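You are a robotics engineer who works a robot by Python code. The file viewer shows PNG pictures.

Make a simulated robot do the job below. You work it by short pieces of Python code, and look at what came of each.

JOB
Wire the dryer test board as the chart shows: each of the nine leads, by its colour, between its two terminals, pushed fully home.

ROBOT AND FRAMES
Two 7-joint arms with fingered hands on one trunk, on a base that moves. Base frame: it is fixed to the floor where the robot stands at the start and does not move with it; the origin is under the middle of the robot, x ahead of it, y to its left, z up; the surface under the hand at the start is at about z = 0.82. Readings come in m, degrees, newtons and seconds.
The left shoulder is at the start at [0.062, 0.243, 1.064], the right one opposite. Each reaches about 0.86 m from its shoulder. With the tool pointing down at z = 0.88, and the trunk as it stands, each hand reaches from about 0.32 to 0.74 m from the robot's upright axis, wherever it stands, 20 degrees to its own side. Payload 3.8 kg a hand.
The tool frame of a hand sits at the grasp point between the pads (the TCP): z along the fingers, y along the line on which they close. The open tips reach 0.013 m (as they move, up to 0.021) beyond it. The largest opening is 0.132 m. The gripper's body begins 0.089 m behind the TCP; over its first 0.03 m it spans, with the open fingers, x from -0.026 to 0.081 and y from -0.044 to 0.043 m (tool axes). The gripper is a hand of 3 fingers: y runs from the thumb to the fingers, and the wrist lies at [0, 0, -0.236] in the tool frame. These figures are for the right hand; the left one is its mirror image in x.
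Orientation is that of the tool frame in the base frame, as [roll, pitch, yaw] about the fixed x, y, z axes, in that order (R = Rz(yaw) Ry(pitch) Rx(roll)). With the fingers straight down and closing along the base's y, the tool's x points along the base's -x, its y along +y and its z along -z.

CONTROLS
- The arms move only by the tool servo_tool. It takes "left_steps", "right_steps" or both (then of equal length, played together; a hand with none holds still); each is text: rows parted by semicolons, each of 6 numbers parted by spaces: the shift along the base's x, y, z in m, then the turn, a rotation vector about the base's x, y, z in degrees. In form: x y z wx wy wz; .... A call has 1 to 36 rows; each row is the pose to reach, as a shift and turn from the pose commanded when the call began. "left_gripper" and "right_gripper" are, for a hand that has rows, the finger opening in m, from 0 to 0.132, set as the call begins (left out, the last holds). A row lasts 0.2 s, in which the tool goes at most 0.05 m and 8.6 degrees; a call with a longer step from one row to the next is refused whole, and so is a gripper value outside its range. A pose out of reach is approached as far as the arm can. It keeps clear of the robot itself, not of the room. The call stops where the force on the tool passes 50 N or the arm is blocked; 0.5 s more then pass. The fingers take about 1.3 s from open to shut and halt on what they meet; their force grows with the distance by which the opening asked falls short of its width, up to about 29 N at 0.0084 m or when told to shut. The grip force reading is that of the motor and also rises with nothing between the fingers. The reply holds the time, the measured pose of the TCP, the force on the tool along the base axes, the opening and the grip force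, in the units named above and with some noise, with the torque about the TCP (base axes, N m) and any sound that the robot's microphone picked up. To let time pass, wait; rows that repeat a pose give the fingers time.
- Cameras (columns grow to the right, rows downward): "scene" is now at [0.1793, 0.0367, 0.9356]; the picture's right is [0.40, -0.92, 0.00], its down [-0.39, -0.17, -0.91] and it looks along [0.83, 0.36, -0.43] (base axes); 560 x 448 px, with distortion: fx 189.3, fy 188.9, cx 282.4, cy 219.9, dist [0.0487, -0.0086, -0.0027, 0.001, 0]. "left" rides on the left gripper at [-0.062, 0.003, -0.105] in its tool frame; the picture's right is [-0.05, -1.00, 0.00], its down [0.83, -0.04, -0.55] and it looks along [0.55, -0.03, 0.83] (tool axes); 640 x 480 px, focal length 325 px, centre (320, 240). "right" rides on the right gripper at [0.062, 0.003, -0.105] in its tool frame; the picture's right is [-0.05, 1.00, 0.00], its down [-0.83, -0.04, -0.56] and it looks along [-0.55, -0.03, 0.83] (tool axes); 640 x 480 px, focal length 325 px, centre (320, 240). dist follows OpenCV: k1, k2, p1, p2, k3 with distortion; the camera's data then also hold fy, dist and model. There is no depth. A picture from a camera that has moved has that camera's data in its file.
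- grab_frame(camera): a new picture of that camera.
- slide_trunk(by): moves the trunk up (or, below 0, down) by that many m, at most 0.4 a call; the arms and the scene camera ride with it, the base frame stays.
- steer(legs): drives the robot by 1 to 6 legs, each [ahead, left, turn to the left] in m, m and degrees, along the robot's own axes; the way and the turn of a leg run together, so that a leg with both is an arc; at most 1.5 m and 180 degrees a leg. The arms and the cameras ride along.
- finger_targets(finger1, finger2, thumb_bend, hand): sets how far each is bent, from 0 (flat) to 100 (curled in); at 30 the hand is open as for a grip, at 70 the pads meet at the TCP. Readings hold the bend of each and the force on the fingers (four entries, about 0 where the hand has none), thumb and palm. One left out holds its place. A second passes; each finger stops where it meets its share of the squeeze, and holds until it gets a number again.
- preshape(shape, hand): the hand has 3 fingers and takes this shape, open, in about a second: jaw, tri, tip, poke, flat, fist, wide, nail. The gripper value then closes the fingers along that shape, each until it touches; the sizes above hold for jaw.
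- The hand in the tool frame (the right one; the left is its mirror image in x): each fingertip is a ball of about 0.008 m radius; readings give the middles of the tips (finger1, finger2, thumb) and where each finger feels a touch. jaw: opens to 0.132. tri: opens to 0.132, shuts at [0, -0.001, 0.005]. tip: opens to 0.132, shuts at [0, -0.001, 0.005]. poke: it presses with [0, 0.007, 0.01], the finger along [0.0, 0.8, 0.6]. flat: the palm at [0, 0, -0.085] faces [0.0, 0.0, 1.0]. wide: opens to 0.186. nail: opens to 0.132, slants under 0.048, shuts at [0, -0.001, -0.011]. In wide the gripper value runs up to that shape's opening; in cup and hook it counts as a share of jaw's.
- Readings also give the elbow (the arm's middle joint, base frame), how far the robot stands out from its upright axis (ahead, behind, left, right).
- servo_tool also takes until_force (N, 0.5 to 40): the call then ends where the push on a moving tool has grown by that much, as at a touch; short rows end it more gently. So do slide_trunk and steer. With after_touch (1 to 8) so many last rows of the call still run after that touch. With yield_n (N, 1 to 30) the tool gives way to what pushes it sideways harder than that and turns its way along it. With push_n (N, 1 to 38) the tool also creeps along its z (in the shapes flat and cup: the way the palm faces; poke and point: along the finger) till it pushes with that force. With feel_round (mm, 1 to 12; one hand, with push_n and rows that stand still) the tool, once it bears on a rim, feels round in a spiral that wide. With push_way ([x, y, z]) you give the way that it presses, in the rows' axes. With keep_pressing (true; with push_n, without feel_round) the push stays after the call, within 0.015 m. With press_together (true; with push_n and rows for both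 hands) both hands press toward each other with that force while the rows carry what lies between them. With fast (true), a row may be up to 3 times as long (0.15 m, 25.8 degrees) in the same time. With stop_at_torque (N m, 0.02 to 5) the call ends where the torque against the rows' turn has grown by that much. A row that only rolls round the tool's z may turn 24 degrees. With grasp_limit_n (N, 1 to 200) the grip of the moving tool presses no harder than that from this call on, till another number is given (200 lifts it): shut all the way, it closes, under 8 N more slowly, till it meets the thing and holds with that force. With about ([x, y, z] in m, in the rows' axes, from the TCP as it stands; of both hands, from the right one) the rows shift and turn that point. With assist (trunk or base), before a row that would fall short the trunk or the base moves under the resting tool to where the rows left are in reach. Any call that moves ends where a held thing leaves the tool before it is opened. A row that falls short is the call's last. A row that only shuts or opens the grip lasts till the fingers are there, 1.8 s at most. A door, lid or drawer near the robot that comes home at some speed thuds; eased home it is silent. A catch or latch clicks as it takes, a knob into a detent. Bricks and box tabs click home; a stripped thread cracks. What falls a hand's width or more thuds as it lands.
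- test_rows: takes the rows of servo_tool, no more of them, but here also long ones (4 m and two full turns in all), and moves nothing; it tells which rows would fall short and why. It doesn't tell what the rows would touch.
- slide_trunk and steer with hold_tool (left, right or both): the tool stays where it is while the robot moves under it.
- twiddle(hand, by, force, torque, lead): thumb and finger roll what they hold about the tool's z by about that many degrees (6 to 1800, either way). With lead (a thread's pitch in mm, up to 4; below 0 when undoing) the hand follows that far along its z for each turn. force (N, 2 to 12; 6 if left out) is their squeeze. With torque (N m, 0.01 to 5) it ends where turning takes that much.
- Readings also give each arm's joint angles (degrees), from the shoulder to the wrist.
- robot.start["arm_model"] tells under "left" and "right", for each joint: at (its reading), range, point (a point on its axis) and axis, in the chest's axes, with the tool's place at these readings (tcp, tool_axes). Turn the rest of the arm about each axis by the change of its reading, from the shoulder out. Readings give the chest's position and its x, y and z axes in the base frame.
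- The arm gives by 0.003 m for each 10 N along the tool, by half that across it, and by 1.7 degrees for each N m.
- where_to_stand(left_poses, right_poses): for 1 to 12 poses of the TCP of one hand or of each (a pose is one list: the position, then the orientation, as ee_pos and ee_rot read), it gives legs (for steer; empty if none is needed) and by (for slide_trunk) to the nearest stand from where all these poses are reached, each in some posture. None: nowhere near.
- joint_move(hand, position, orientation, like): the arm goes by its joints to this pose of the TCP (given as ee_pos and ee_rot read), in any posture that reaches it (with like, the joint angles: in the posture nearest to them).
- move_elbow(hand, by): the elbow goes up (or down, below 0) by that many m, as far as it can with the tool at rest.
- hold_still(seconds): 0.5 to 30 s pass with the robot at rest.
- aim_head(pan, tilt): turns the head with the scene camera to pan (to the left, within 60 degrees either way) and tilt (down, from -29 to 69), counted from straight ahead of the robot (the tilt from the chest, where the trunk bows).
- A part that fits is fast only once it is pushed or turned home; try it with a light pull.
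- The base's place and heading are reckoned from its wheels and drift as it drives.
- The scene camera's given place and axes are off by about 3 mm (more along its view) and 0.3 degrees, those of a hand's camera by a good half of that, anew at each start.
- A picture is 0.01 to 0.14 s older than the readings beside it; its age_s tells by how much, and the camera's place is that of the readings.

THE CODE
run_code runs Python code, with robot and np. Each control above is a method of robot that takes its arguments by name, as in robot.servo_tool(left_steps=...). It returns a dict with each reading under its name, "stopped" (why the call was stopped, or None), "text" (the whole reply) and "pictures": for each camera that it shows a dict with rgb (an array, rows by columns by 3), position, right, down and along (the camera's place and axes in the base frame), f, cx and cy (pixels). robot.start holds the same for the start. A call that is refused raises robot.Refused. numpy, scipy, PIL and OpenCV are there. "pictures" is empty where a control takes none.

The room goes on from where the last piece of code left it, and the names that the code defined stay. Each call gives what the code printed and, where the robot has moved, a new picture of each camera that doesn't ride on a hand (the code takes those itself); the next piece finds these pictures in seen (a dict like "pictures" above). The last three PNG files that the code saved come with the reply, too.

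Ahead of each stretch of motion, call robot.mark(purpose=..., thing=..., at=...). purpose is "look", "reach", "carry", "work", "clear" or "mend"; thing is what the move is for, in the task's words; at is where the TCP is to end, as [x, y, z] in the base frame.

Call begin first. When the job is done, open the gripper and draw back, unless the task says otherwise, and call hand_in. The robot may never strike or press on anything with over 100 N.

Request:
begin()

```text
The code runs in /workdir/runs/start0.
t: 0.0
left_ee_pos: [0.3783, 0.3993, 1.0503]
left_ee_rot: [180.0, -0.1, -179.9]
left_force: [-0.2, -0.5, 0.6]
left_ft_torque: [0.01, 0.03, -0.01]
left_finger_gap: 0.1318
left_gripper_force: 0.2
left_shape: jaw
left_bend: [30.0, 30.0, 30.0]
left_finger forces: [0.1, 0.1, 0.0, 0.0, 0.0, 0.0]
left_fingertips: [[-0.0118, 0.0743, 0.0047], [0.0122, 0.0736, 0.0048], [-0.0001, -0.0752, 0.004]]
left_joint angles: [8.6, 110.4, 46.6, 106.7, -63.3, 108.8, -55.2]
left_elbow: [0.1361, 0.5363, 1.1783]
right_ee_pos: [0.3721, 0.0098, 1.116]
right_ee_rot: [179.9, 0.0, 179.9]
right_force: [0.0, -0.1, -0.8]
right_ft_torque: [0.01, 0.03, 0.02]
right_finger_gap: 0.132
right_gripper_force: 0.1
right_shape: jaw
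right_bend: [30.0, 30.0, 30.0]
right_finger forces: [0.1, 0.1, 0.0, 0.1, 0.0, 0.0]
right_fingertips: [[0.0121, 0.0741, 0.0051], [-0.0122, 0.0739, 0.0051], [0.0001, -0.0753, 0.0038]]
right_joint angles: [133.9, 38.1, -50.9, 96.5, 115.8, -115.2, 8.6]
right_elbow: [0.3865, -0.2533, 1.2123]
trunk travel left (down, up): [-0.375, 0.107]
robot x, y, heading: [0.0011, -0.0011, 0.1]
stands out: [0.466, 0.28, 0.61, 0.319]
chest position: [0.0414, -0.0004, 1.074]
chest axes: [[0.8929, 0.0, -0.4503], [0.0, 1.0, 0.0], [0.4503, 0.0, 0.8929]]
head pan, tilt: [23.5, 25.2]
at 0 s; pictures: scene
```

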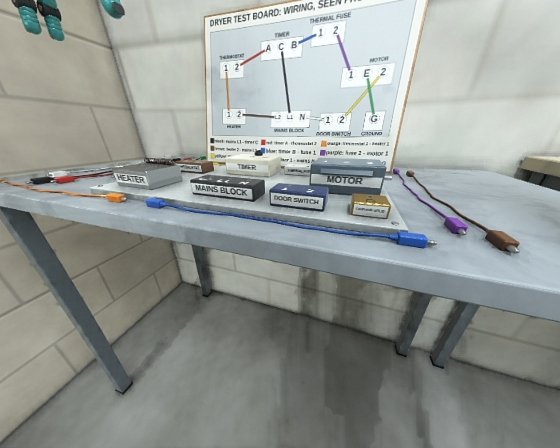

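```python
from PIL import Image
import cv2, json
print(robot.start.keys())
print(robot.start['arm_model'])
def save(p,name,scale=1,crop=None):
    im=Image.fromarray(np.asarray(p['rgb']).astype(np.uint8))
    if crop: im=im.crop(crop)
    if scale!=1: im=im.resize((int(im.width*scale),int(im.height*scale)),Image.LANCZOS)
    im.save(name)
P={}
for c in ['scene','left','right']:
    r=robot.grab_frame(camera=c)
    print(r.keys())
    p=r['pictures'][c]
    P[c]=p
    print({k:v for k,v in p.items() if k!='rgb'})
save(P['scene'],'s.png',2.5)
save(P['left'],'l.png',2)
save(P['right'],'r.png',2)
```

```text
dict_keys(['stopped', 'text', 't', 'left_ee_pos', 'left_ee_rot', 'left_force', 'left_ft_torque', 'left_finger_gap', 'left_gripper_force', 'left_shape', 'left_bend', 'left_finger forces', 'left_fingertips', 'left_joint angles', 'left_elbow', 'right_ee_pos', 'right_ee_rot', 'right_force', 'right_ft_torque', 'right_finger_gap', 'right_gripper_force', 'right_shape', 'right_bend', 'right_finger forces', 'right_fingertips', 'right_joint angles', 'right_elbow', 'trunk travel left (down, up)', 'robot x, y, heading', 'stands out', 'chest position', 'chest axes', 'head pan, tilt', 'pictures', 'arm_model'])
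{'left': {'at': [8.61, 110.44, 46.56, 106.71, -63.3, 108.78, -55.21], 'range': [[-66.0, 170.0], [-23.0, 147.0], [-147.0, 147.0], [2.0, 144.0], [-164.0, 164.0], [-115.0, 115.0], [-172.0, 172.0]], 'point': [[0.02, 0.1739, 0.0], [0.0231, 0.2428, 0.0002], [0.0222, 0.3335, 0.0339], [0.0372, 0.5367, 0.1354], [0.0942, 0.5095, 0.2126], [0.2054, 0.4004, 0.3418], [0.2302, 0.4004, 0.2927]], 'axis': [[0.0, -0.9553, -0.2955], [0.9887, -0.0443, 0.1431], [0.0085, -0.9372, -0.3486], [0.8207, 0.2057, -0.533], [-0.5496, 0.5392, -0.6382], [0.5082, 0.822, 0.2569], [-0.4508, -0.0002, 0.8926]], 'slides': [False, False, False, False, False, False, False], 'tcp': [0.3119, 0.4004, 0.1308], 'tool_axes': [[-0.8926, -0.0013, -0.4508], [-0.0013, 1.0, -0.0004], [0.4508, 0.0002, -0.8926]]}, 'right': {'at': [133.93, 38.09, -50.91, 96.48, 115.84, -115.16, 8.61], 'range': [[-66.0, 170.0], [-23.0, 147.0], [-147.0, 147.0], [2.0, 144.0], [-164.0, 164.0], [-115.0, 115.0], [-172.0, 172.0]], 'point': [[0.02, -0.1739, 0.0], [0.0347, -0.2327, 0.033], [0.0998, -0.2471, 0.1031], [0.2446, -0.2547, 0.2785], [0.2338, -0.1709, 0.3315], [0.1705, 0.0102, 0.396], [0.1953, 0.0102, 0.3469]], 'axis': [[0.0, -0.9553, 0.2955], [0.6938, -0.2128, -0.688], [0.6728, -0.1492, 0.7246], [-0.7005, -0.4437, 0.559], [-0.3126, 0.8949, 0.3186], [0.8828, 0.1498, 0.4452], [0.4503, 0.0, -0.8929]], 'slides': [False, False, False, False, False, False, False], 'tcp': [0.277, 0.0102, 0.185], 'tool_axes': [[-0.8929, -0.0001, -0.4503], [-0.0001, 1.0, 0.0], [0.4503, 0.0, -0.8929]]}}
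dict_keys(['stopped', 'text', 'taken', 'pictures'])
{'position': array([0.1793, 0.0367, 0.9356]), 'right': array([ 0.3989, -0.917 ,  0.    ]), 'down': array([-0.3899, -0.1696, -0.9051]), 'along': array([ 0.83  ,  0.3611, -0.4252]), 'f': 189.3, 'cx': 282.4, 'cy': 219.9, 'fy': 188.9, 'dist': array([ 0.0487, -0.0086, -0.0027,  0.001 ,  0.    ]), 'model': 'radial', 'age_s': 0.125}
dict_keys(['stopped', 'text', 'taken', 'pictures'])
{'position': array([0.4395, 0.4032, 1.1567]), 'right': array([ 5.040e-02, -9.988e-01,  1.000e-04]), 'down': array([-0.8317, -0.0419,  0.5536]), 'along': array([-0.5529, -0.028 , -0.8328]), 'f': 324.9, 'cx': 320.0, 'cy': 240.0, 'age_s': 0.111}
dict_keys(['stopped', 'text', 'taken', 'pictures'])
{'position': array([0.31  , 0.0131, 1.2199]), 'right': array([0.0503, 0.9988, 0.0016]), 'down': array([ 0.8313, -0.0428,  0.5542]), 'along': array([ 0.5535, -0.0265, -0.8324]), 'f': 324.9, 'cx': 320.0, 'cy': 240.0, 'age_s': 0.136}
at 0 s; pictures: s.png, l.png, r.png
```

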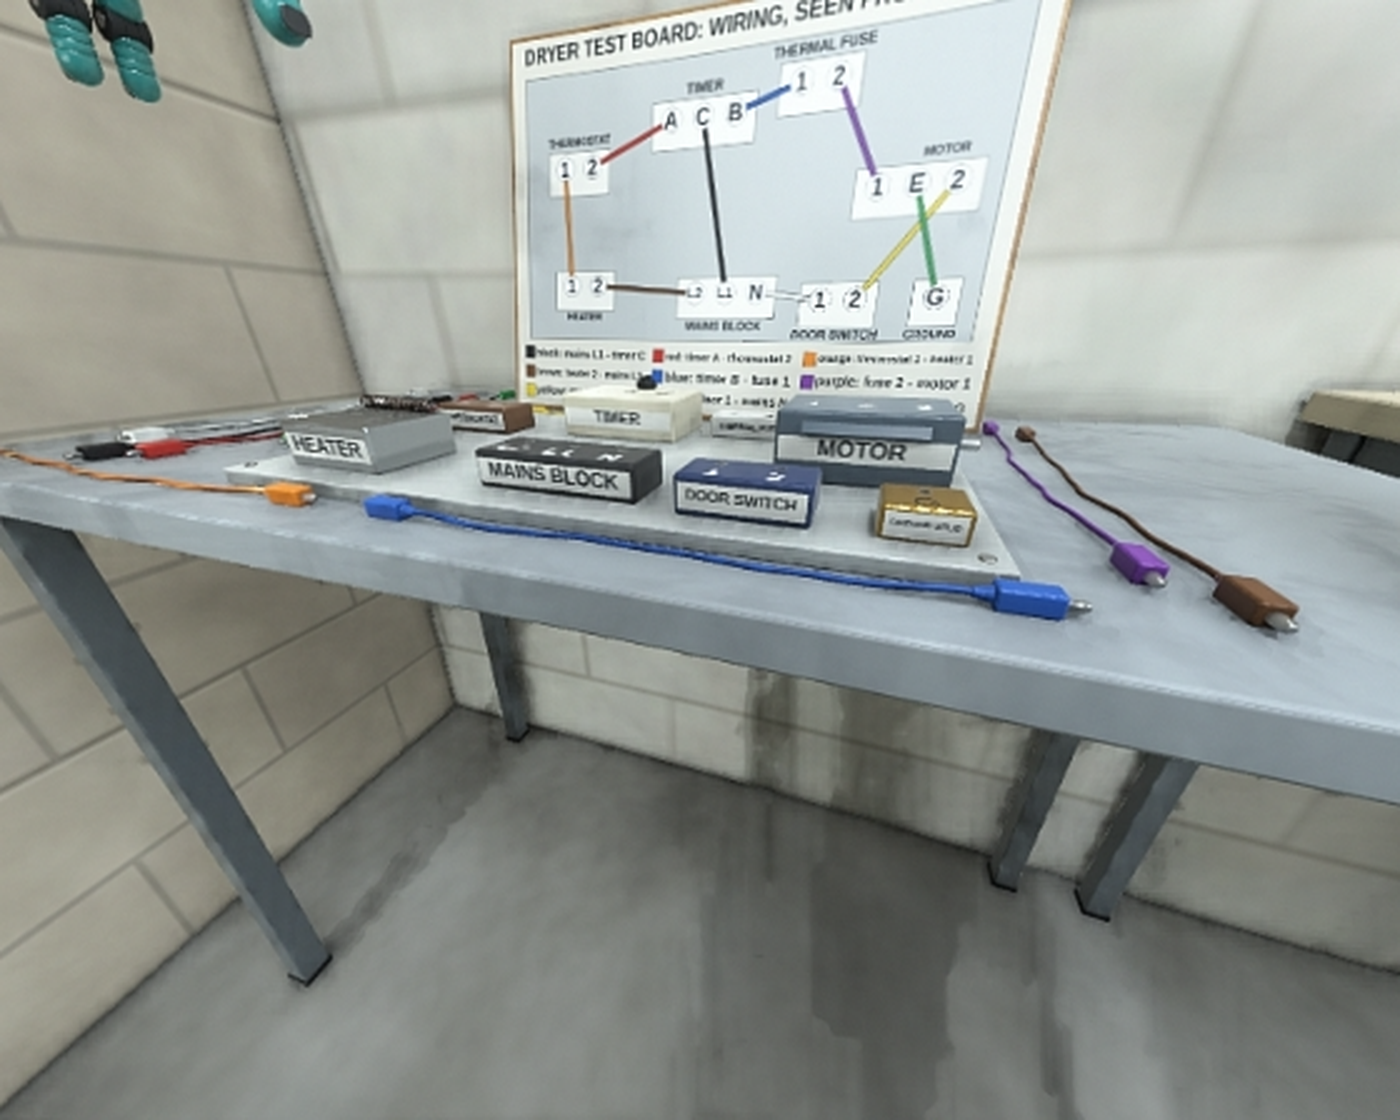

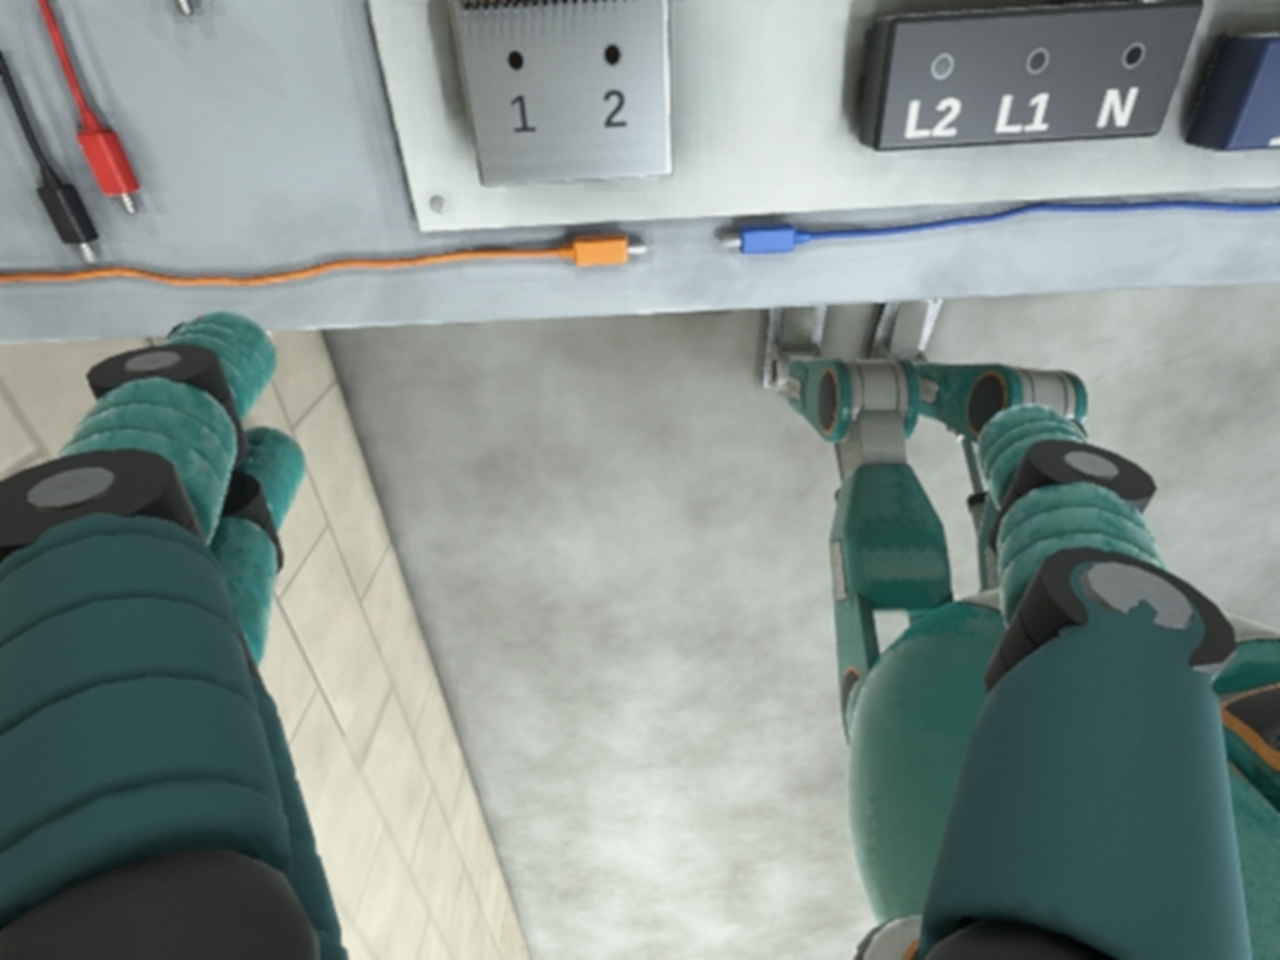

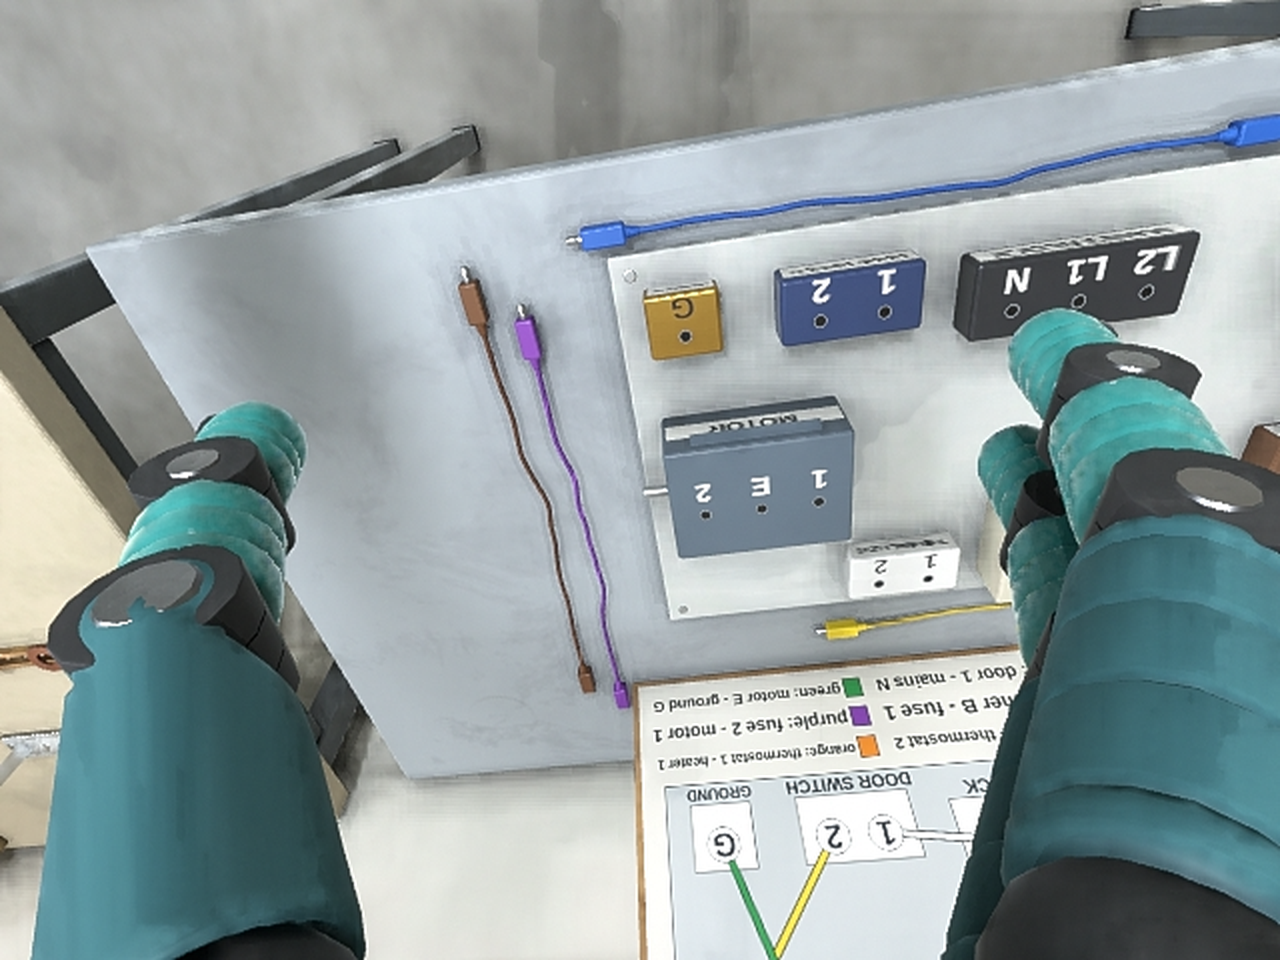

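```python
def proj(p,X):
    X=np.asarray(X,float)
    d=X-np.asarray(p['position'])
    x=d@np.asarray(p['right']); y=d@np.asarray(p['down']); z=d@np.asarray(p['along'])
    xn=x/z; yn=y/z
    if 'dist' in p:
        k1,k2,p1,p2,k3=p['dist']; r2=xn*xn+yn*yn
        rad=1+k1*r2+k2*r2*r2+k3*r2**3
        xd=xn*rad+2*p1*xn*yn+p2*(r2+2*xn*xn); yd=yn*rad+p1*(r2+2*yn*yn)+2*p2*xn*yn
        xn,yn=xd,yd
    u=p['cx']+p['f']*xn; v=p['cy']+p.get('fy',p['f'])*yn
    u=np.where(z>0.01,u,-1e4); v=np.where(z>0.01,v,-1e4)
    return np.stack([u,v],-1)
def ray(p,u,v):
    if 'dist' in p:
        K=np.array([[p['f'],0,p['cx']],[0,p['fy'],p['cy']],[0,0,1]])
        xn,yn=cv2.undistortPoints(np.array([[[u,v]]],float),K,np.asarray(p['dist'],float))[0,0]
    else:
        xn=(u-p['cx'])/p['f']; yn=(v-p['cy'])/p['f']
    d=xn*np.asarray(p['right'])+yn*np.asarray(p['down'])+np.asarray(p['along'])
    return np.asarray(p['position'],float), d/np.linalg.norm(d)
def onz(p,u,v,z):
    o,d=ray(p,u,v); return o+d*(z-o[2])/d[2]
def tri(obs):
    A=np.zeros((3,3)); b=np.zeros(3)
    for p,u,v in obs:
        o,d=ray(p,u,v); M=np.eye(3)-np.outer(d,d); A+=M; b+=M@o
    X=np.linalg.solve(A,b)
    return X,[np.round(proj(p,X)-[u,v],2) for p,u,v in obs]
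def ortho(p,z,x0,x1,y0,y1,res=0.001,grid=0.05):
    xs=np.arange(x1,x0,-res); ys=np.arange(y1,y0,-res)
    Y,X=np.meshgrid(ys,xs)
    uv=proj(p,np.stack([X,Y,np.full_like(X,z)],-1)).astype(np.float32)
    im=cv2.remap(np.asarray(p['rgb']).astype(np.uint8),uv[...,0],uv[...,1],cv2.INTER_CUBIC)
    im=np.ascontiguousarray(im)
    if grid:
        ov=im.copy()
        for gx in np.arange(np.ceil(x0/grid)*grid,x1,grid):
            r=int(round((x1-gx)/res)); cv2.line(ov,(0,r),(im.shape[1],r),(255,0,255),1); cv2.putText(im,'%.3f'%gx,(2,r-2),0,0.4,(255,0,0),1);cv2.putText(ov,'%.3f'%gx,(2,r-2),0,0.4,(255,0,0),1)
        for gy in np.arange(np.ceil(y0/grid)*grid,y1,grid):
            c=int(round((y1-gy)/res)); cv2.line(ov,(c,0),(c,im.shape[0]),(255,0,255),1); cv2.putText(im,'%.3f'%gy,(c+2,12),0,0.4,(255,0,0),1);cv2.putText(ov,'%.3f'%gy,(c+2,12),0,0.4,(255,0,0),1)
        im=cv2.addWeighted(im,0.7,ov,0.3,0)
    return im
def sv(im,name): Image.fromarray(im).save(name)
def avg(c,n=6):
    ims=[]
    for i in range(n):
        p=robot.grab_frame(camera=c)['pictures'][c]; ims.append(np.asarray(p['rgb']).astype(float))
    p=dict(p); p['rgb']=np.clip(np.mean(ims,0),0,255).astype(np.uint8); return p
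P0={c:avg(c) for c in ['scene','left','right']}
save(P0['scene'],'s.png',6,(190,0,440,200))
sv(ortho(P0['left'],0.82,0.2,0.6,-0.1,0.8,0.0006),'l.png')
sv(ortho(P0['right'],0.82,0.25,0.9,-0.4,0.5,0.0006),'r.png')
```

```text
at 0 s; pictures: s.png, l.png, r.png
```

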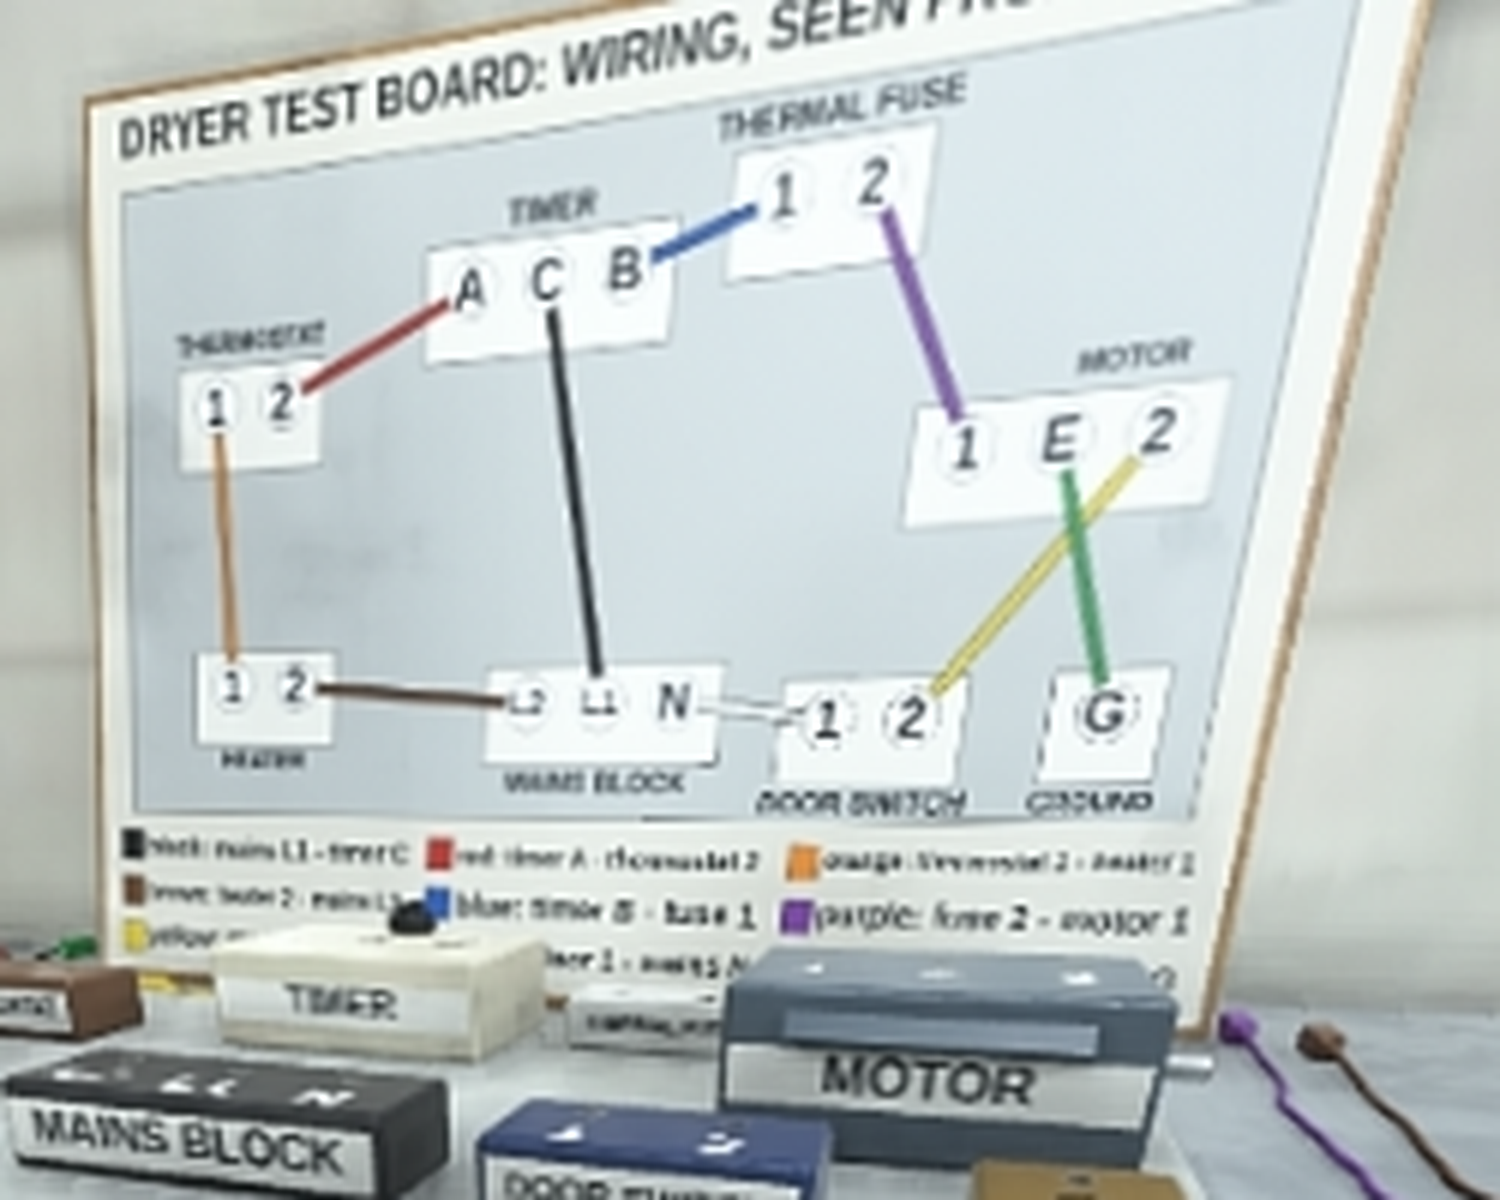

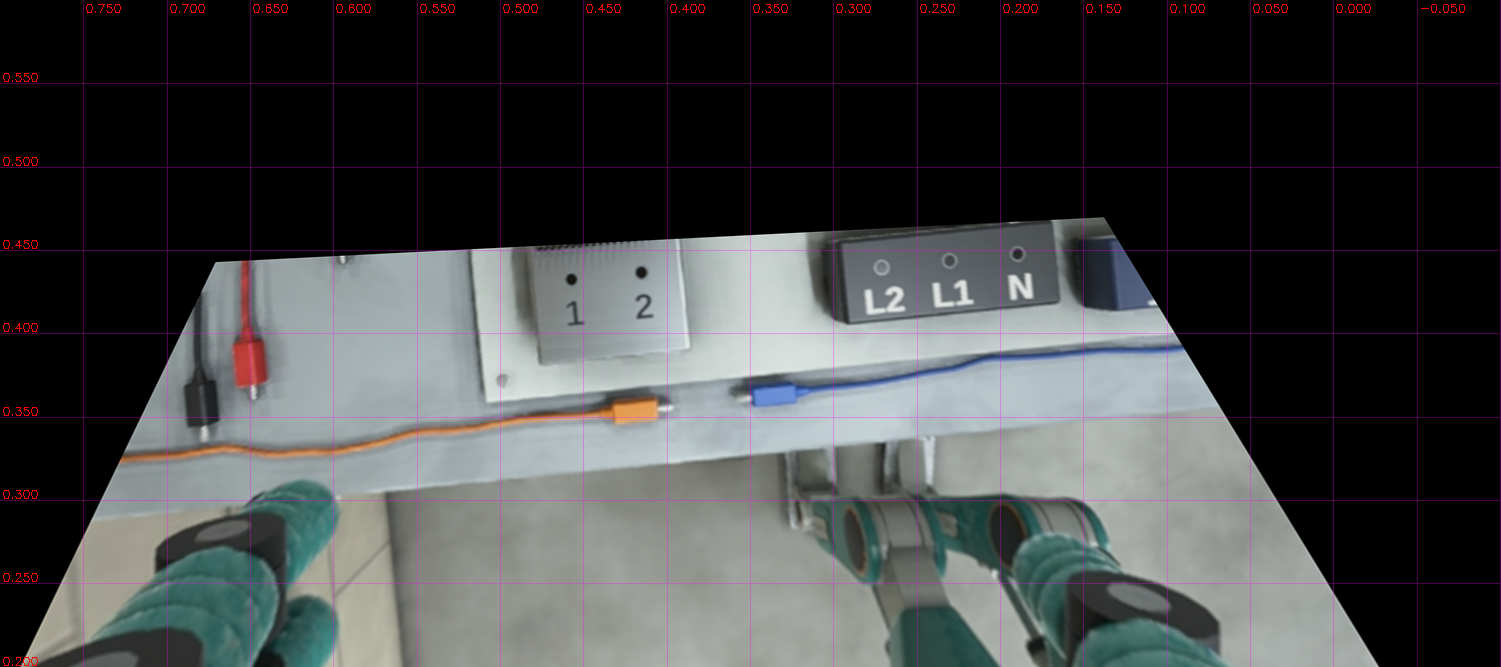

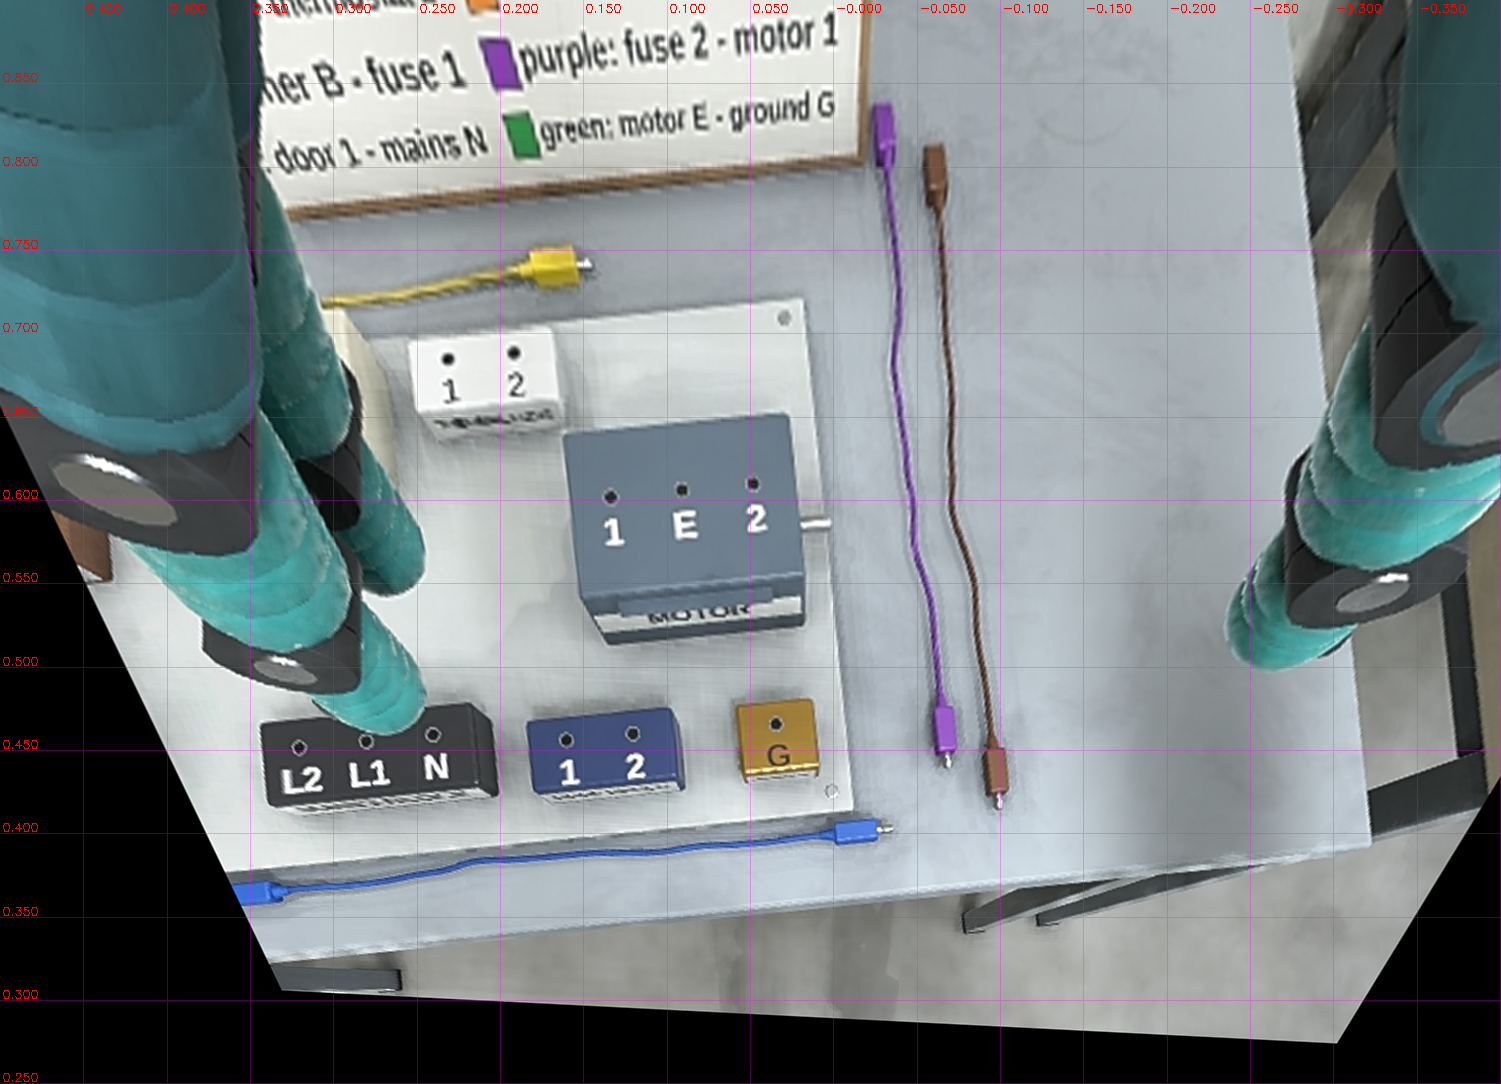

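```python
import time
def zoom(p,box,s,name=None,step=10,marks=None):
    x0,y0,x1,y1=[int(b) for b in box]
    src=np.asarray(p['rgb']).astype(np.uint8)
    W=int((x1-x0)*s);H=int((y1-y0)*s)
    U,V=np.meshgrid(x0+np.arange(W)/s,y0+np.arange(H)/s)
    im=cv2.remap(src,U.astype(np.float32),V.astype(np.float32),cv2.INTER_CUBIC)
    for u in range((x0//step+1)*step,x1,step):
        c=int((u-x0)*s); cv2.line(im,(c,0),(c,8),(255,0,0),1); cv2.putText(im,str(u),(c-10,20),0,0.38,(255,0,0),1)
    for v in range((y0//step+1)*step,y1,step):
        r=int((v-y0)*s); cv2.line(im,(0,r),(8,r),(255,0,0),1); cv2.putText(im,str(v),(10,r+4),0,0.38,(255,0,0),1)
    if marks is not None:
        for m in marks:
            c=(int(round((m[0]-x0)*s)),int(round((m[1]-y0)*s))); cv2.drawMarker(im,c,(255,0,255),cv2.MARKER_CROSS,9,1)
    if name: sv(im,name)
    return im
a=zoom(P0['left'],(270,100,420,145),10)
b=zoom(P0['left'],(0,50,150,145),10)
sv(np.vstack([a,b]),'l.png')
zoom(P0['right'],(215,100,365,215),10,'r.png')
a=zoom(P0['scene'],(380,205,530,265),10)
b=zoom(P0['scene'],(20,150,170,215),10)
sv(np.vstack([a,b]),'s.png')
```

```text
at 0 s; pictures: l.png, r.png, s.png
```

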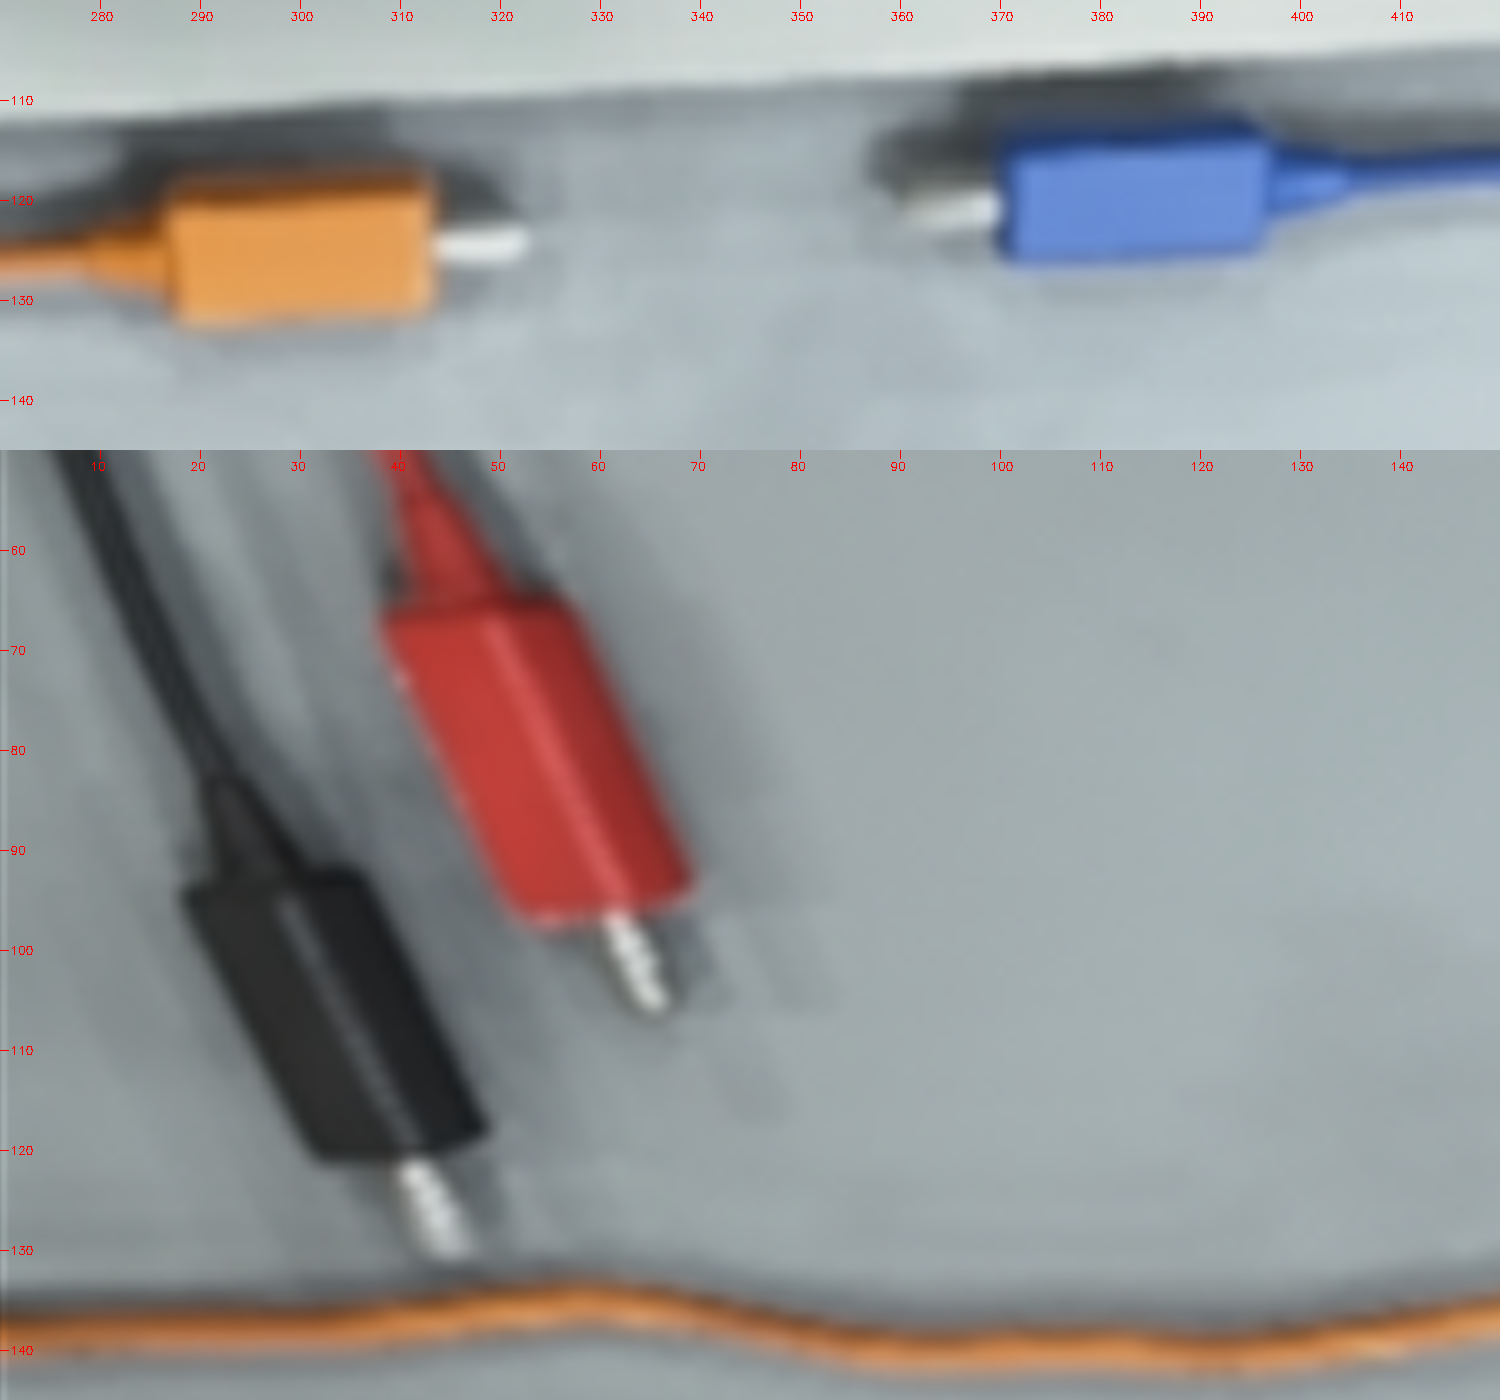

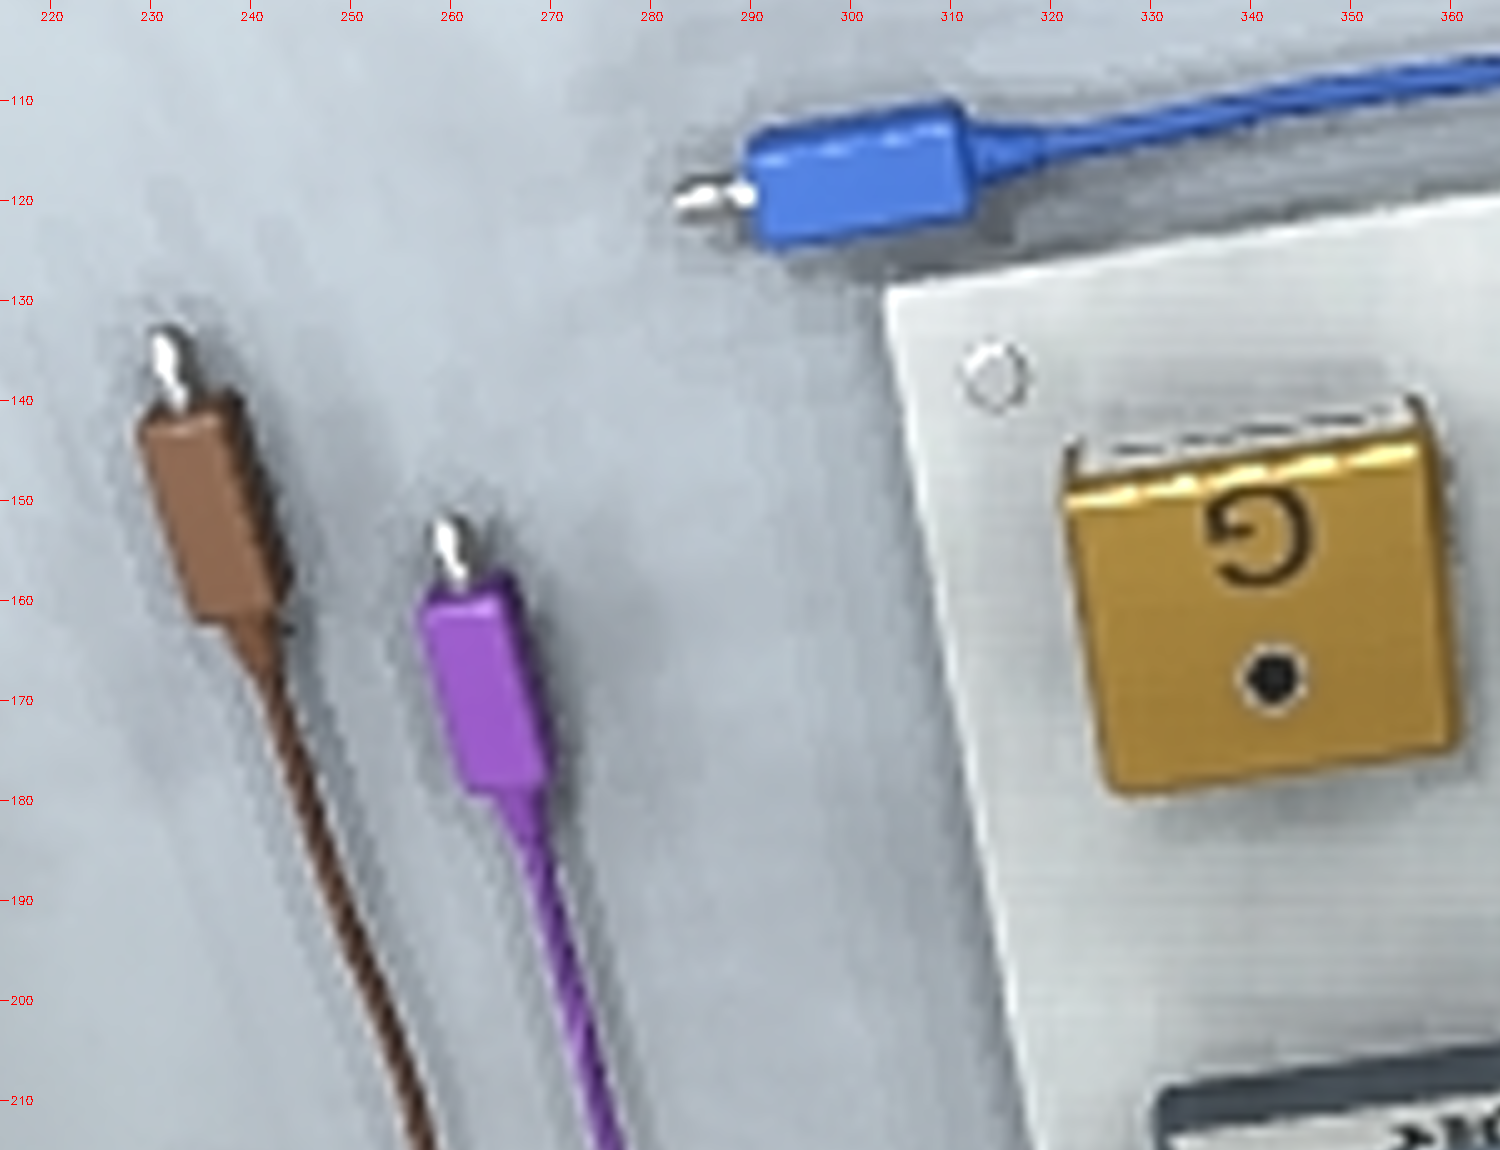

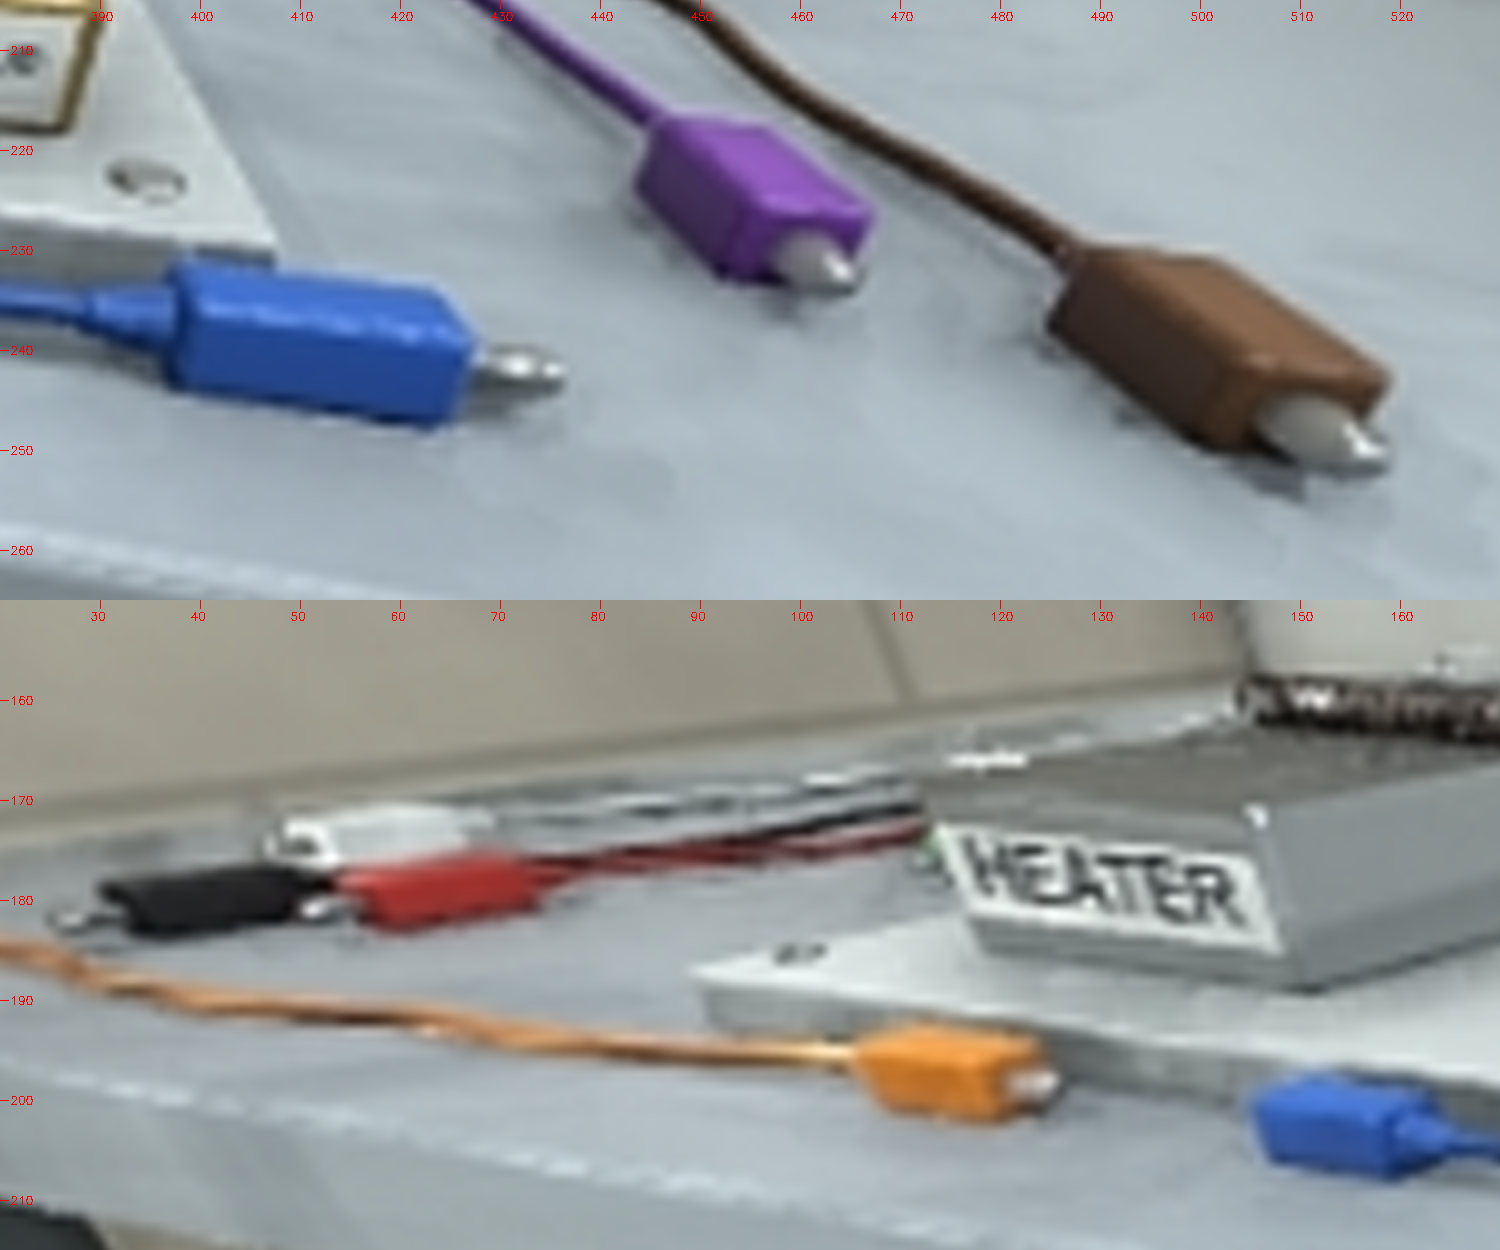

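```python
def hole(p,u,v,r=4):
    g=np.asarray(p['rgb']).astype(float).mean(2)
    for it in range(3):
        ui,vi=int(round(u)),int(round(v))
        sub=g[vi-r:vi+r+1,ui-r:ui+r+1]
        U,V=np.meshgrid(np.arange(ui-r,ui+r+1),np.arange(vi-r,vi+r+1))
        m=((U-u)**2+(V-v)**2)<=r*r
        lo=sub[m].min(); hi=np.percentile(sub[m],75)
        w=np.clip((hi+lo)/2+0.2*(hi-lo)-sub,0,None)*m
        u=(w*U).sum()/w.sum(); v=(w*V).sum()/w.sum()
    return u,v
L=P0['left'];R=P0['right'];S=P0['scene']
for n,a,b in [('L2',(471,33),(573.3,145.5)),('L1',(519,30.5),(539.3,150.3)),('N',(566.5,27.5),(506,155.3))]:
    print(n,tri([(L,*a),(R,*b)]))
print('blue R tip',tri([(R,282.5,120.3),(S,436.7,242.7)]))
print('brown tip',tri([(R,231.3,132.5),(S,518.5,251)]))
print('purple tip',tri([(R,260,151.5),(S,465.5,233)]))
print('screw',tri([(R,314.5,137.7),(S,394.7,223)]))
print('corner',tri([(R,303.5,129),(S,407.5,230.3)]))
print('orange tip',tri([(L,323,124),(S,125.8,198.3)]))
print('red tip',tri([(L,65.5,106.5),(S,50,181)]))
print('black tip',tri([(L,45.5,131),(S,25,181.8)]))
print('corner L',tri([(L,210,115.3),(S,89.3,186.8)]))
print('screw L',tri([(L,218.5,102),(S,100,185.2)]))
print('blue top corners',tri([(R,290.3,115.8),(S,424.8,238)]),tri([(R,311,112.3),(S,398.3,236)]))
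a=zoom(S,(180,145,330,215),10)
b=zoom(S,(280,150,430,225),10)
sv(np.vstack([a,b]),'s.png')
zoom(R,(300,130,500,320),7,'r.png')
zoom(L,(420,0,640,90),7,'l.png')
```

```text
L2 (array([0.43803831, 0.28820099, 0.86244442]), [array([-1.31,  2.39]), array([-0.81,  1.44])])
L1 (array([0.44153438, 0.25225771, 0.86252585]), [array([-1.47,  2.29]), array([-0.66,  1.37])])
N (array([0.44540542, 0.21682404, 0.86219547]), [array([-1.5 ,  2.04]), array([-0.49,  1.2 ])])
blue R tip (array([ 0.40011511, -0.03737978,  0.82890102]), [array([-2.62, -0.72]), array([-3.89, -0.96])])
brown tip (array([ 0.41018843, -0.09930765,  0.82973472]), [array([-2.75, -1.14]), array([-5.65, -1.22])])
purple tip (array([ 0.43478851, -0.0692599 ,  0.82981174]), [array([-2.86, -0.88]), array([-4.48, -0.91])])
screw (array([ 0.42068272, -0.00096021,  0.83512712]), [array([-2.23, -0.32]), array([-2.59, -0.58])])
corner (array([ 0.41054249, -0.01311691,  0.83286944]), [array([-2.17, -0.41]), array([-2.74, -0.64])])
orange tip (array([0.35771907, 0.39660739, 0.83036993]), [array([-0.51,  0.9 ]), array([0.79, 0.01])])
red tip (array([0.36118954, 0.64083234, 0.83148432]), [array([-0.5 ,  1.56]), array([1.21, 0.22])])
black tip (array([0.33689269, 0.66909749, 0.83176353]), [array([-0.52,  1.66]), array([1.46, 0.29])])
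corner L (array([0.36188955, 0.50368653, 0.83585292]), [array([-0.28,  0.7 ]), array([0.57, 0.07])])
screw L (array([0.37404629, 0.49407363, 0.83712621]), [array([-0.48,  1.13]), array([0.85, 0.09])])
blue top corners (array([ 0.39479791, -0.02625275,  0.83432513]), [array([-1.7 , -0.42]), array([-2.43, -0.58])]) (array([ 0.39264166, -0.00299977,  0.83257254]), [array([-2.06, -0.35]), array([-2.6 , -0.66])])
at 0 s; pictures: s.png, r.png, l.png
```

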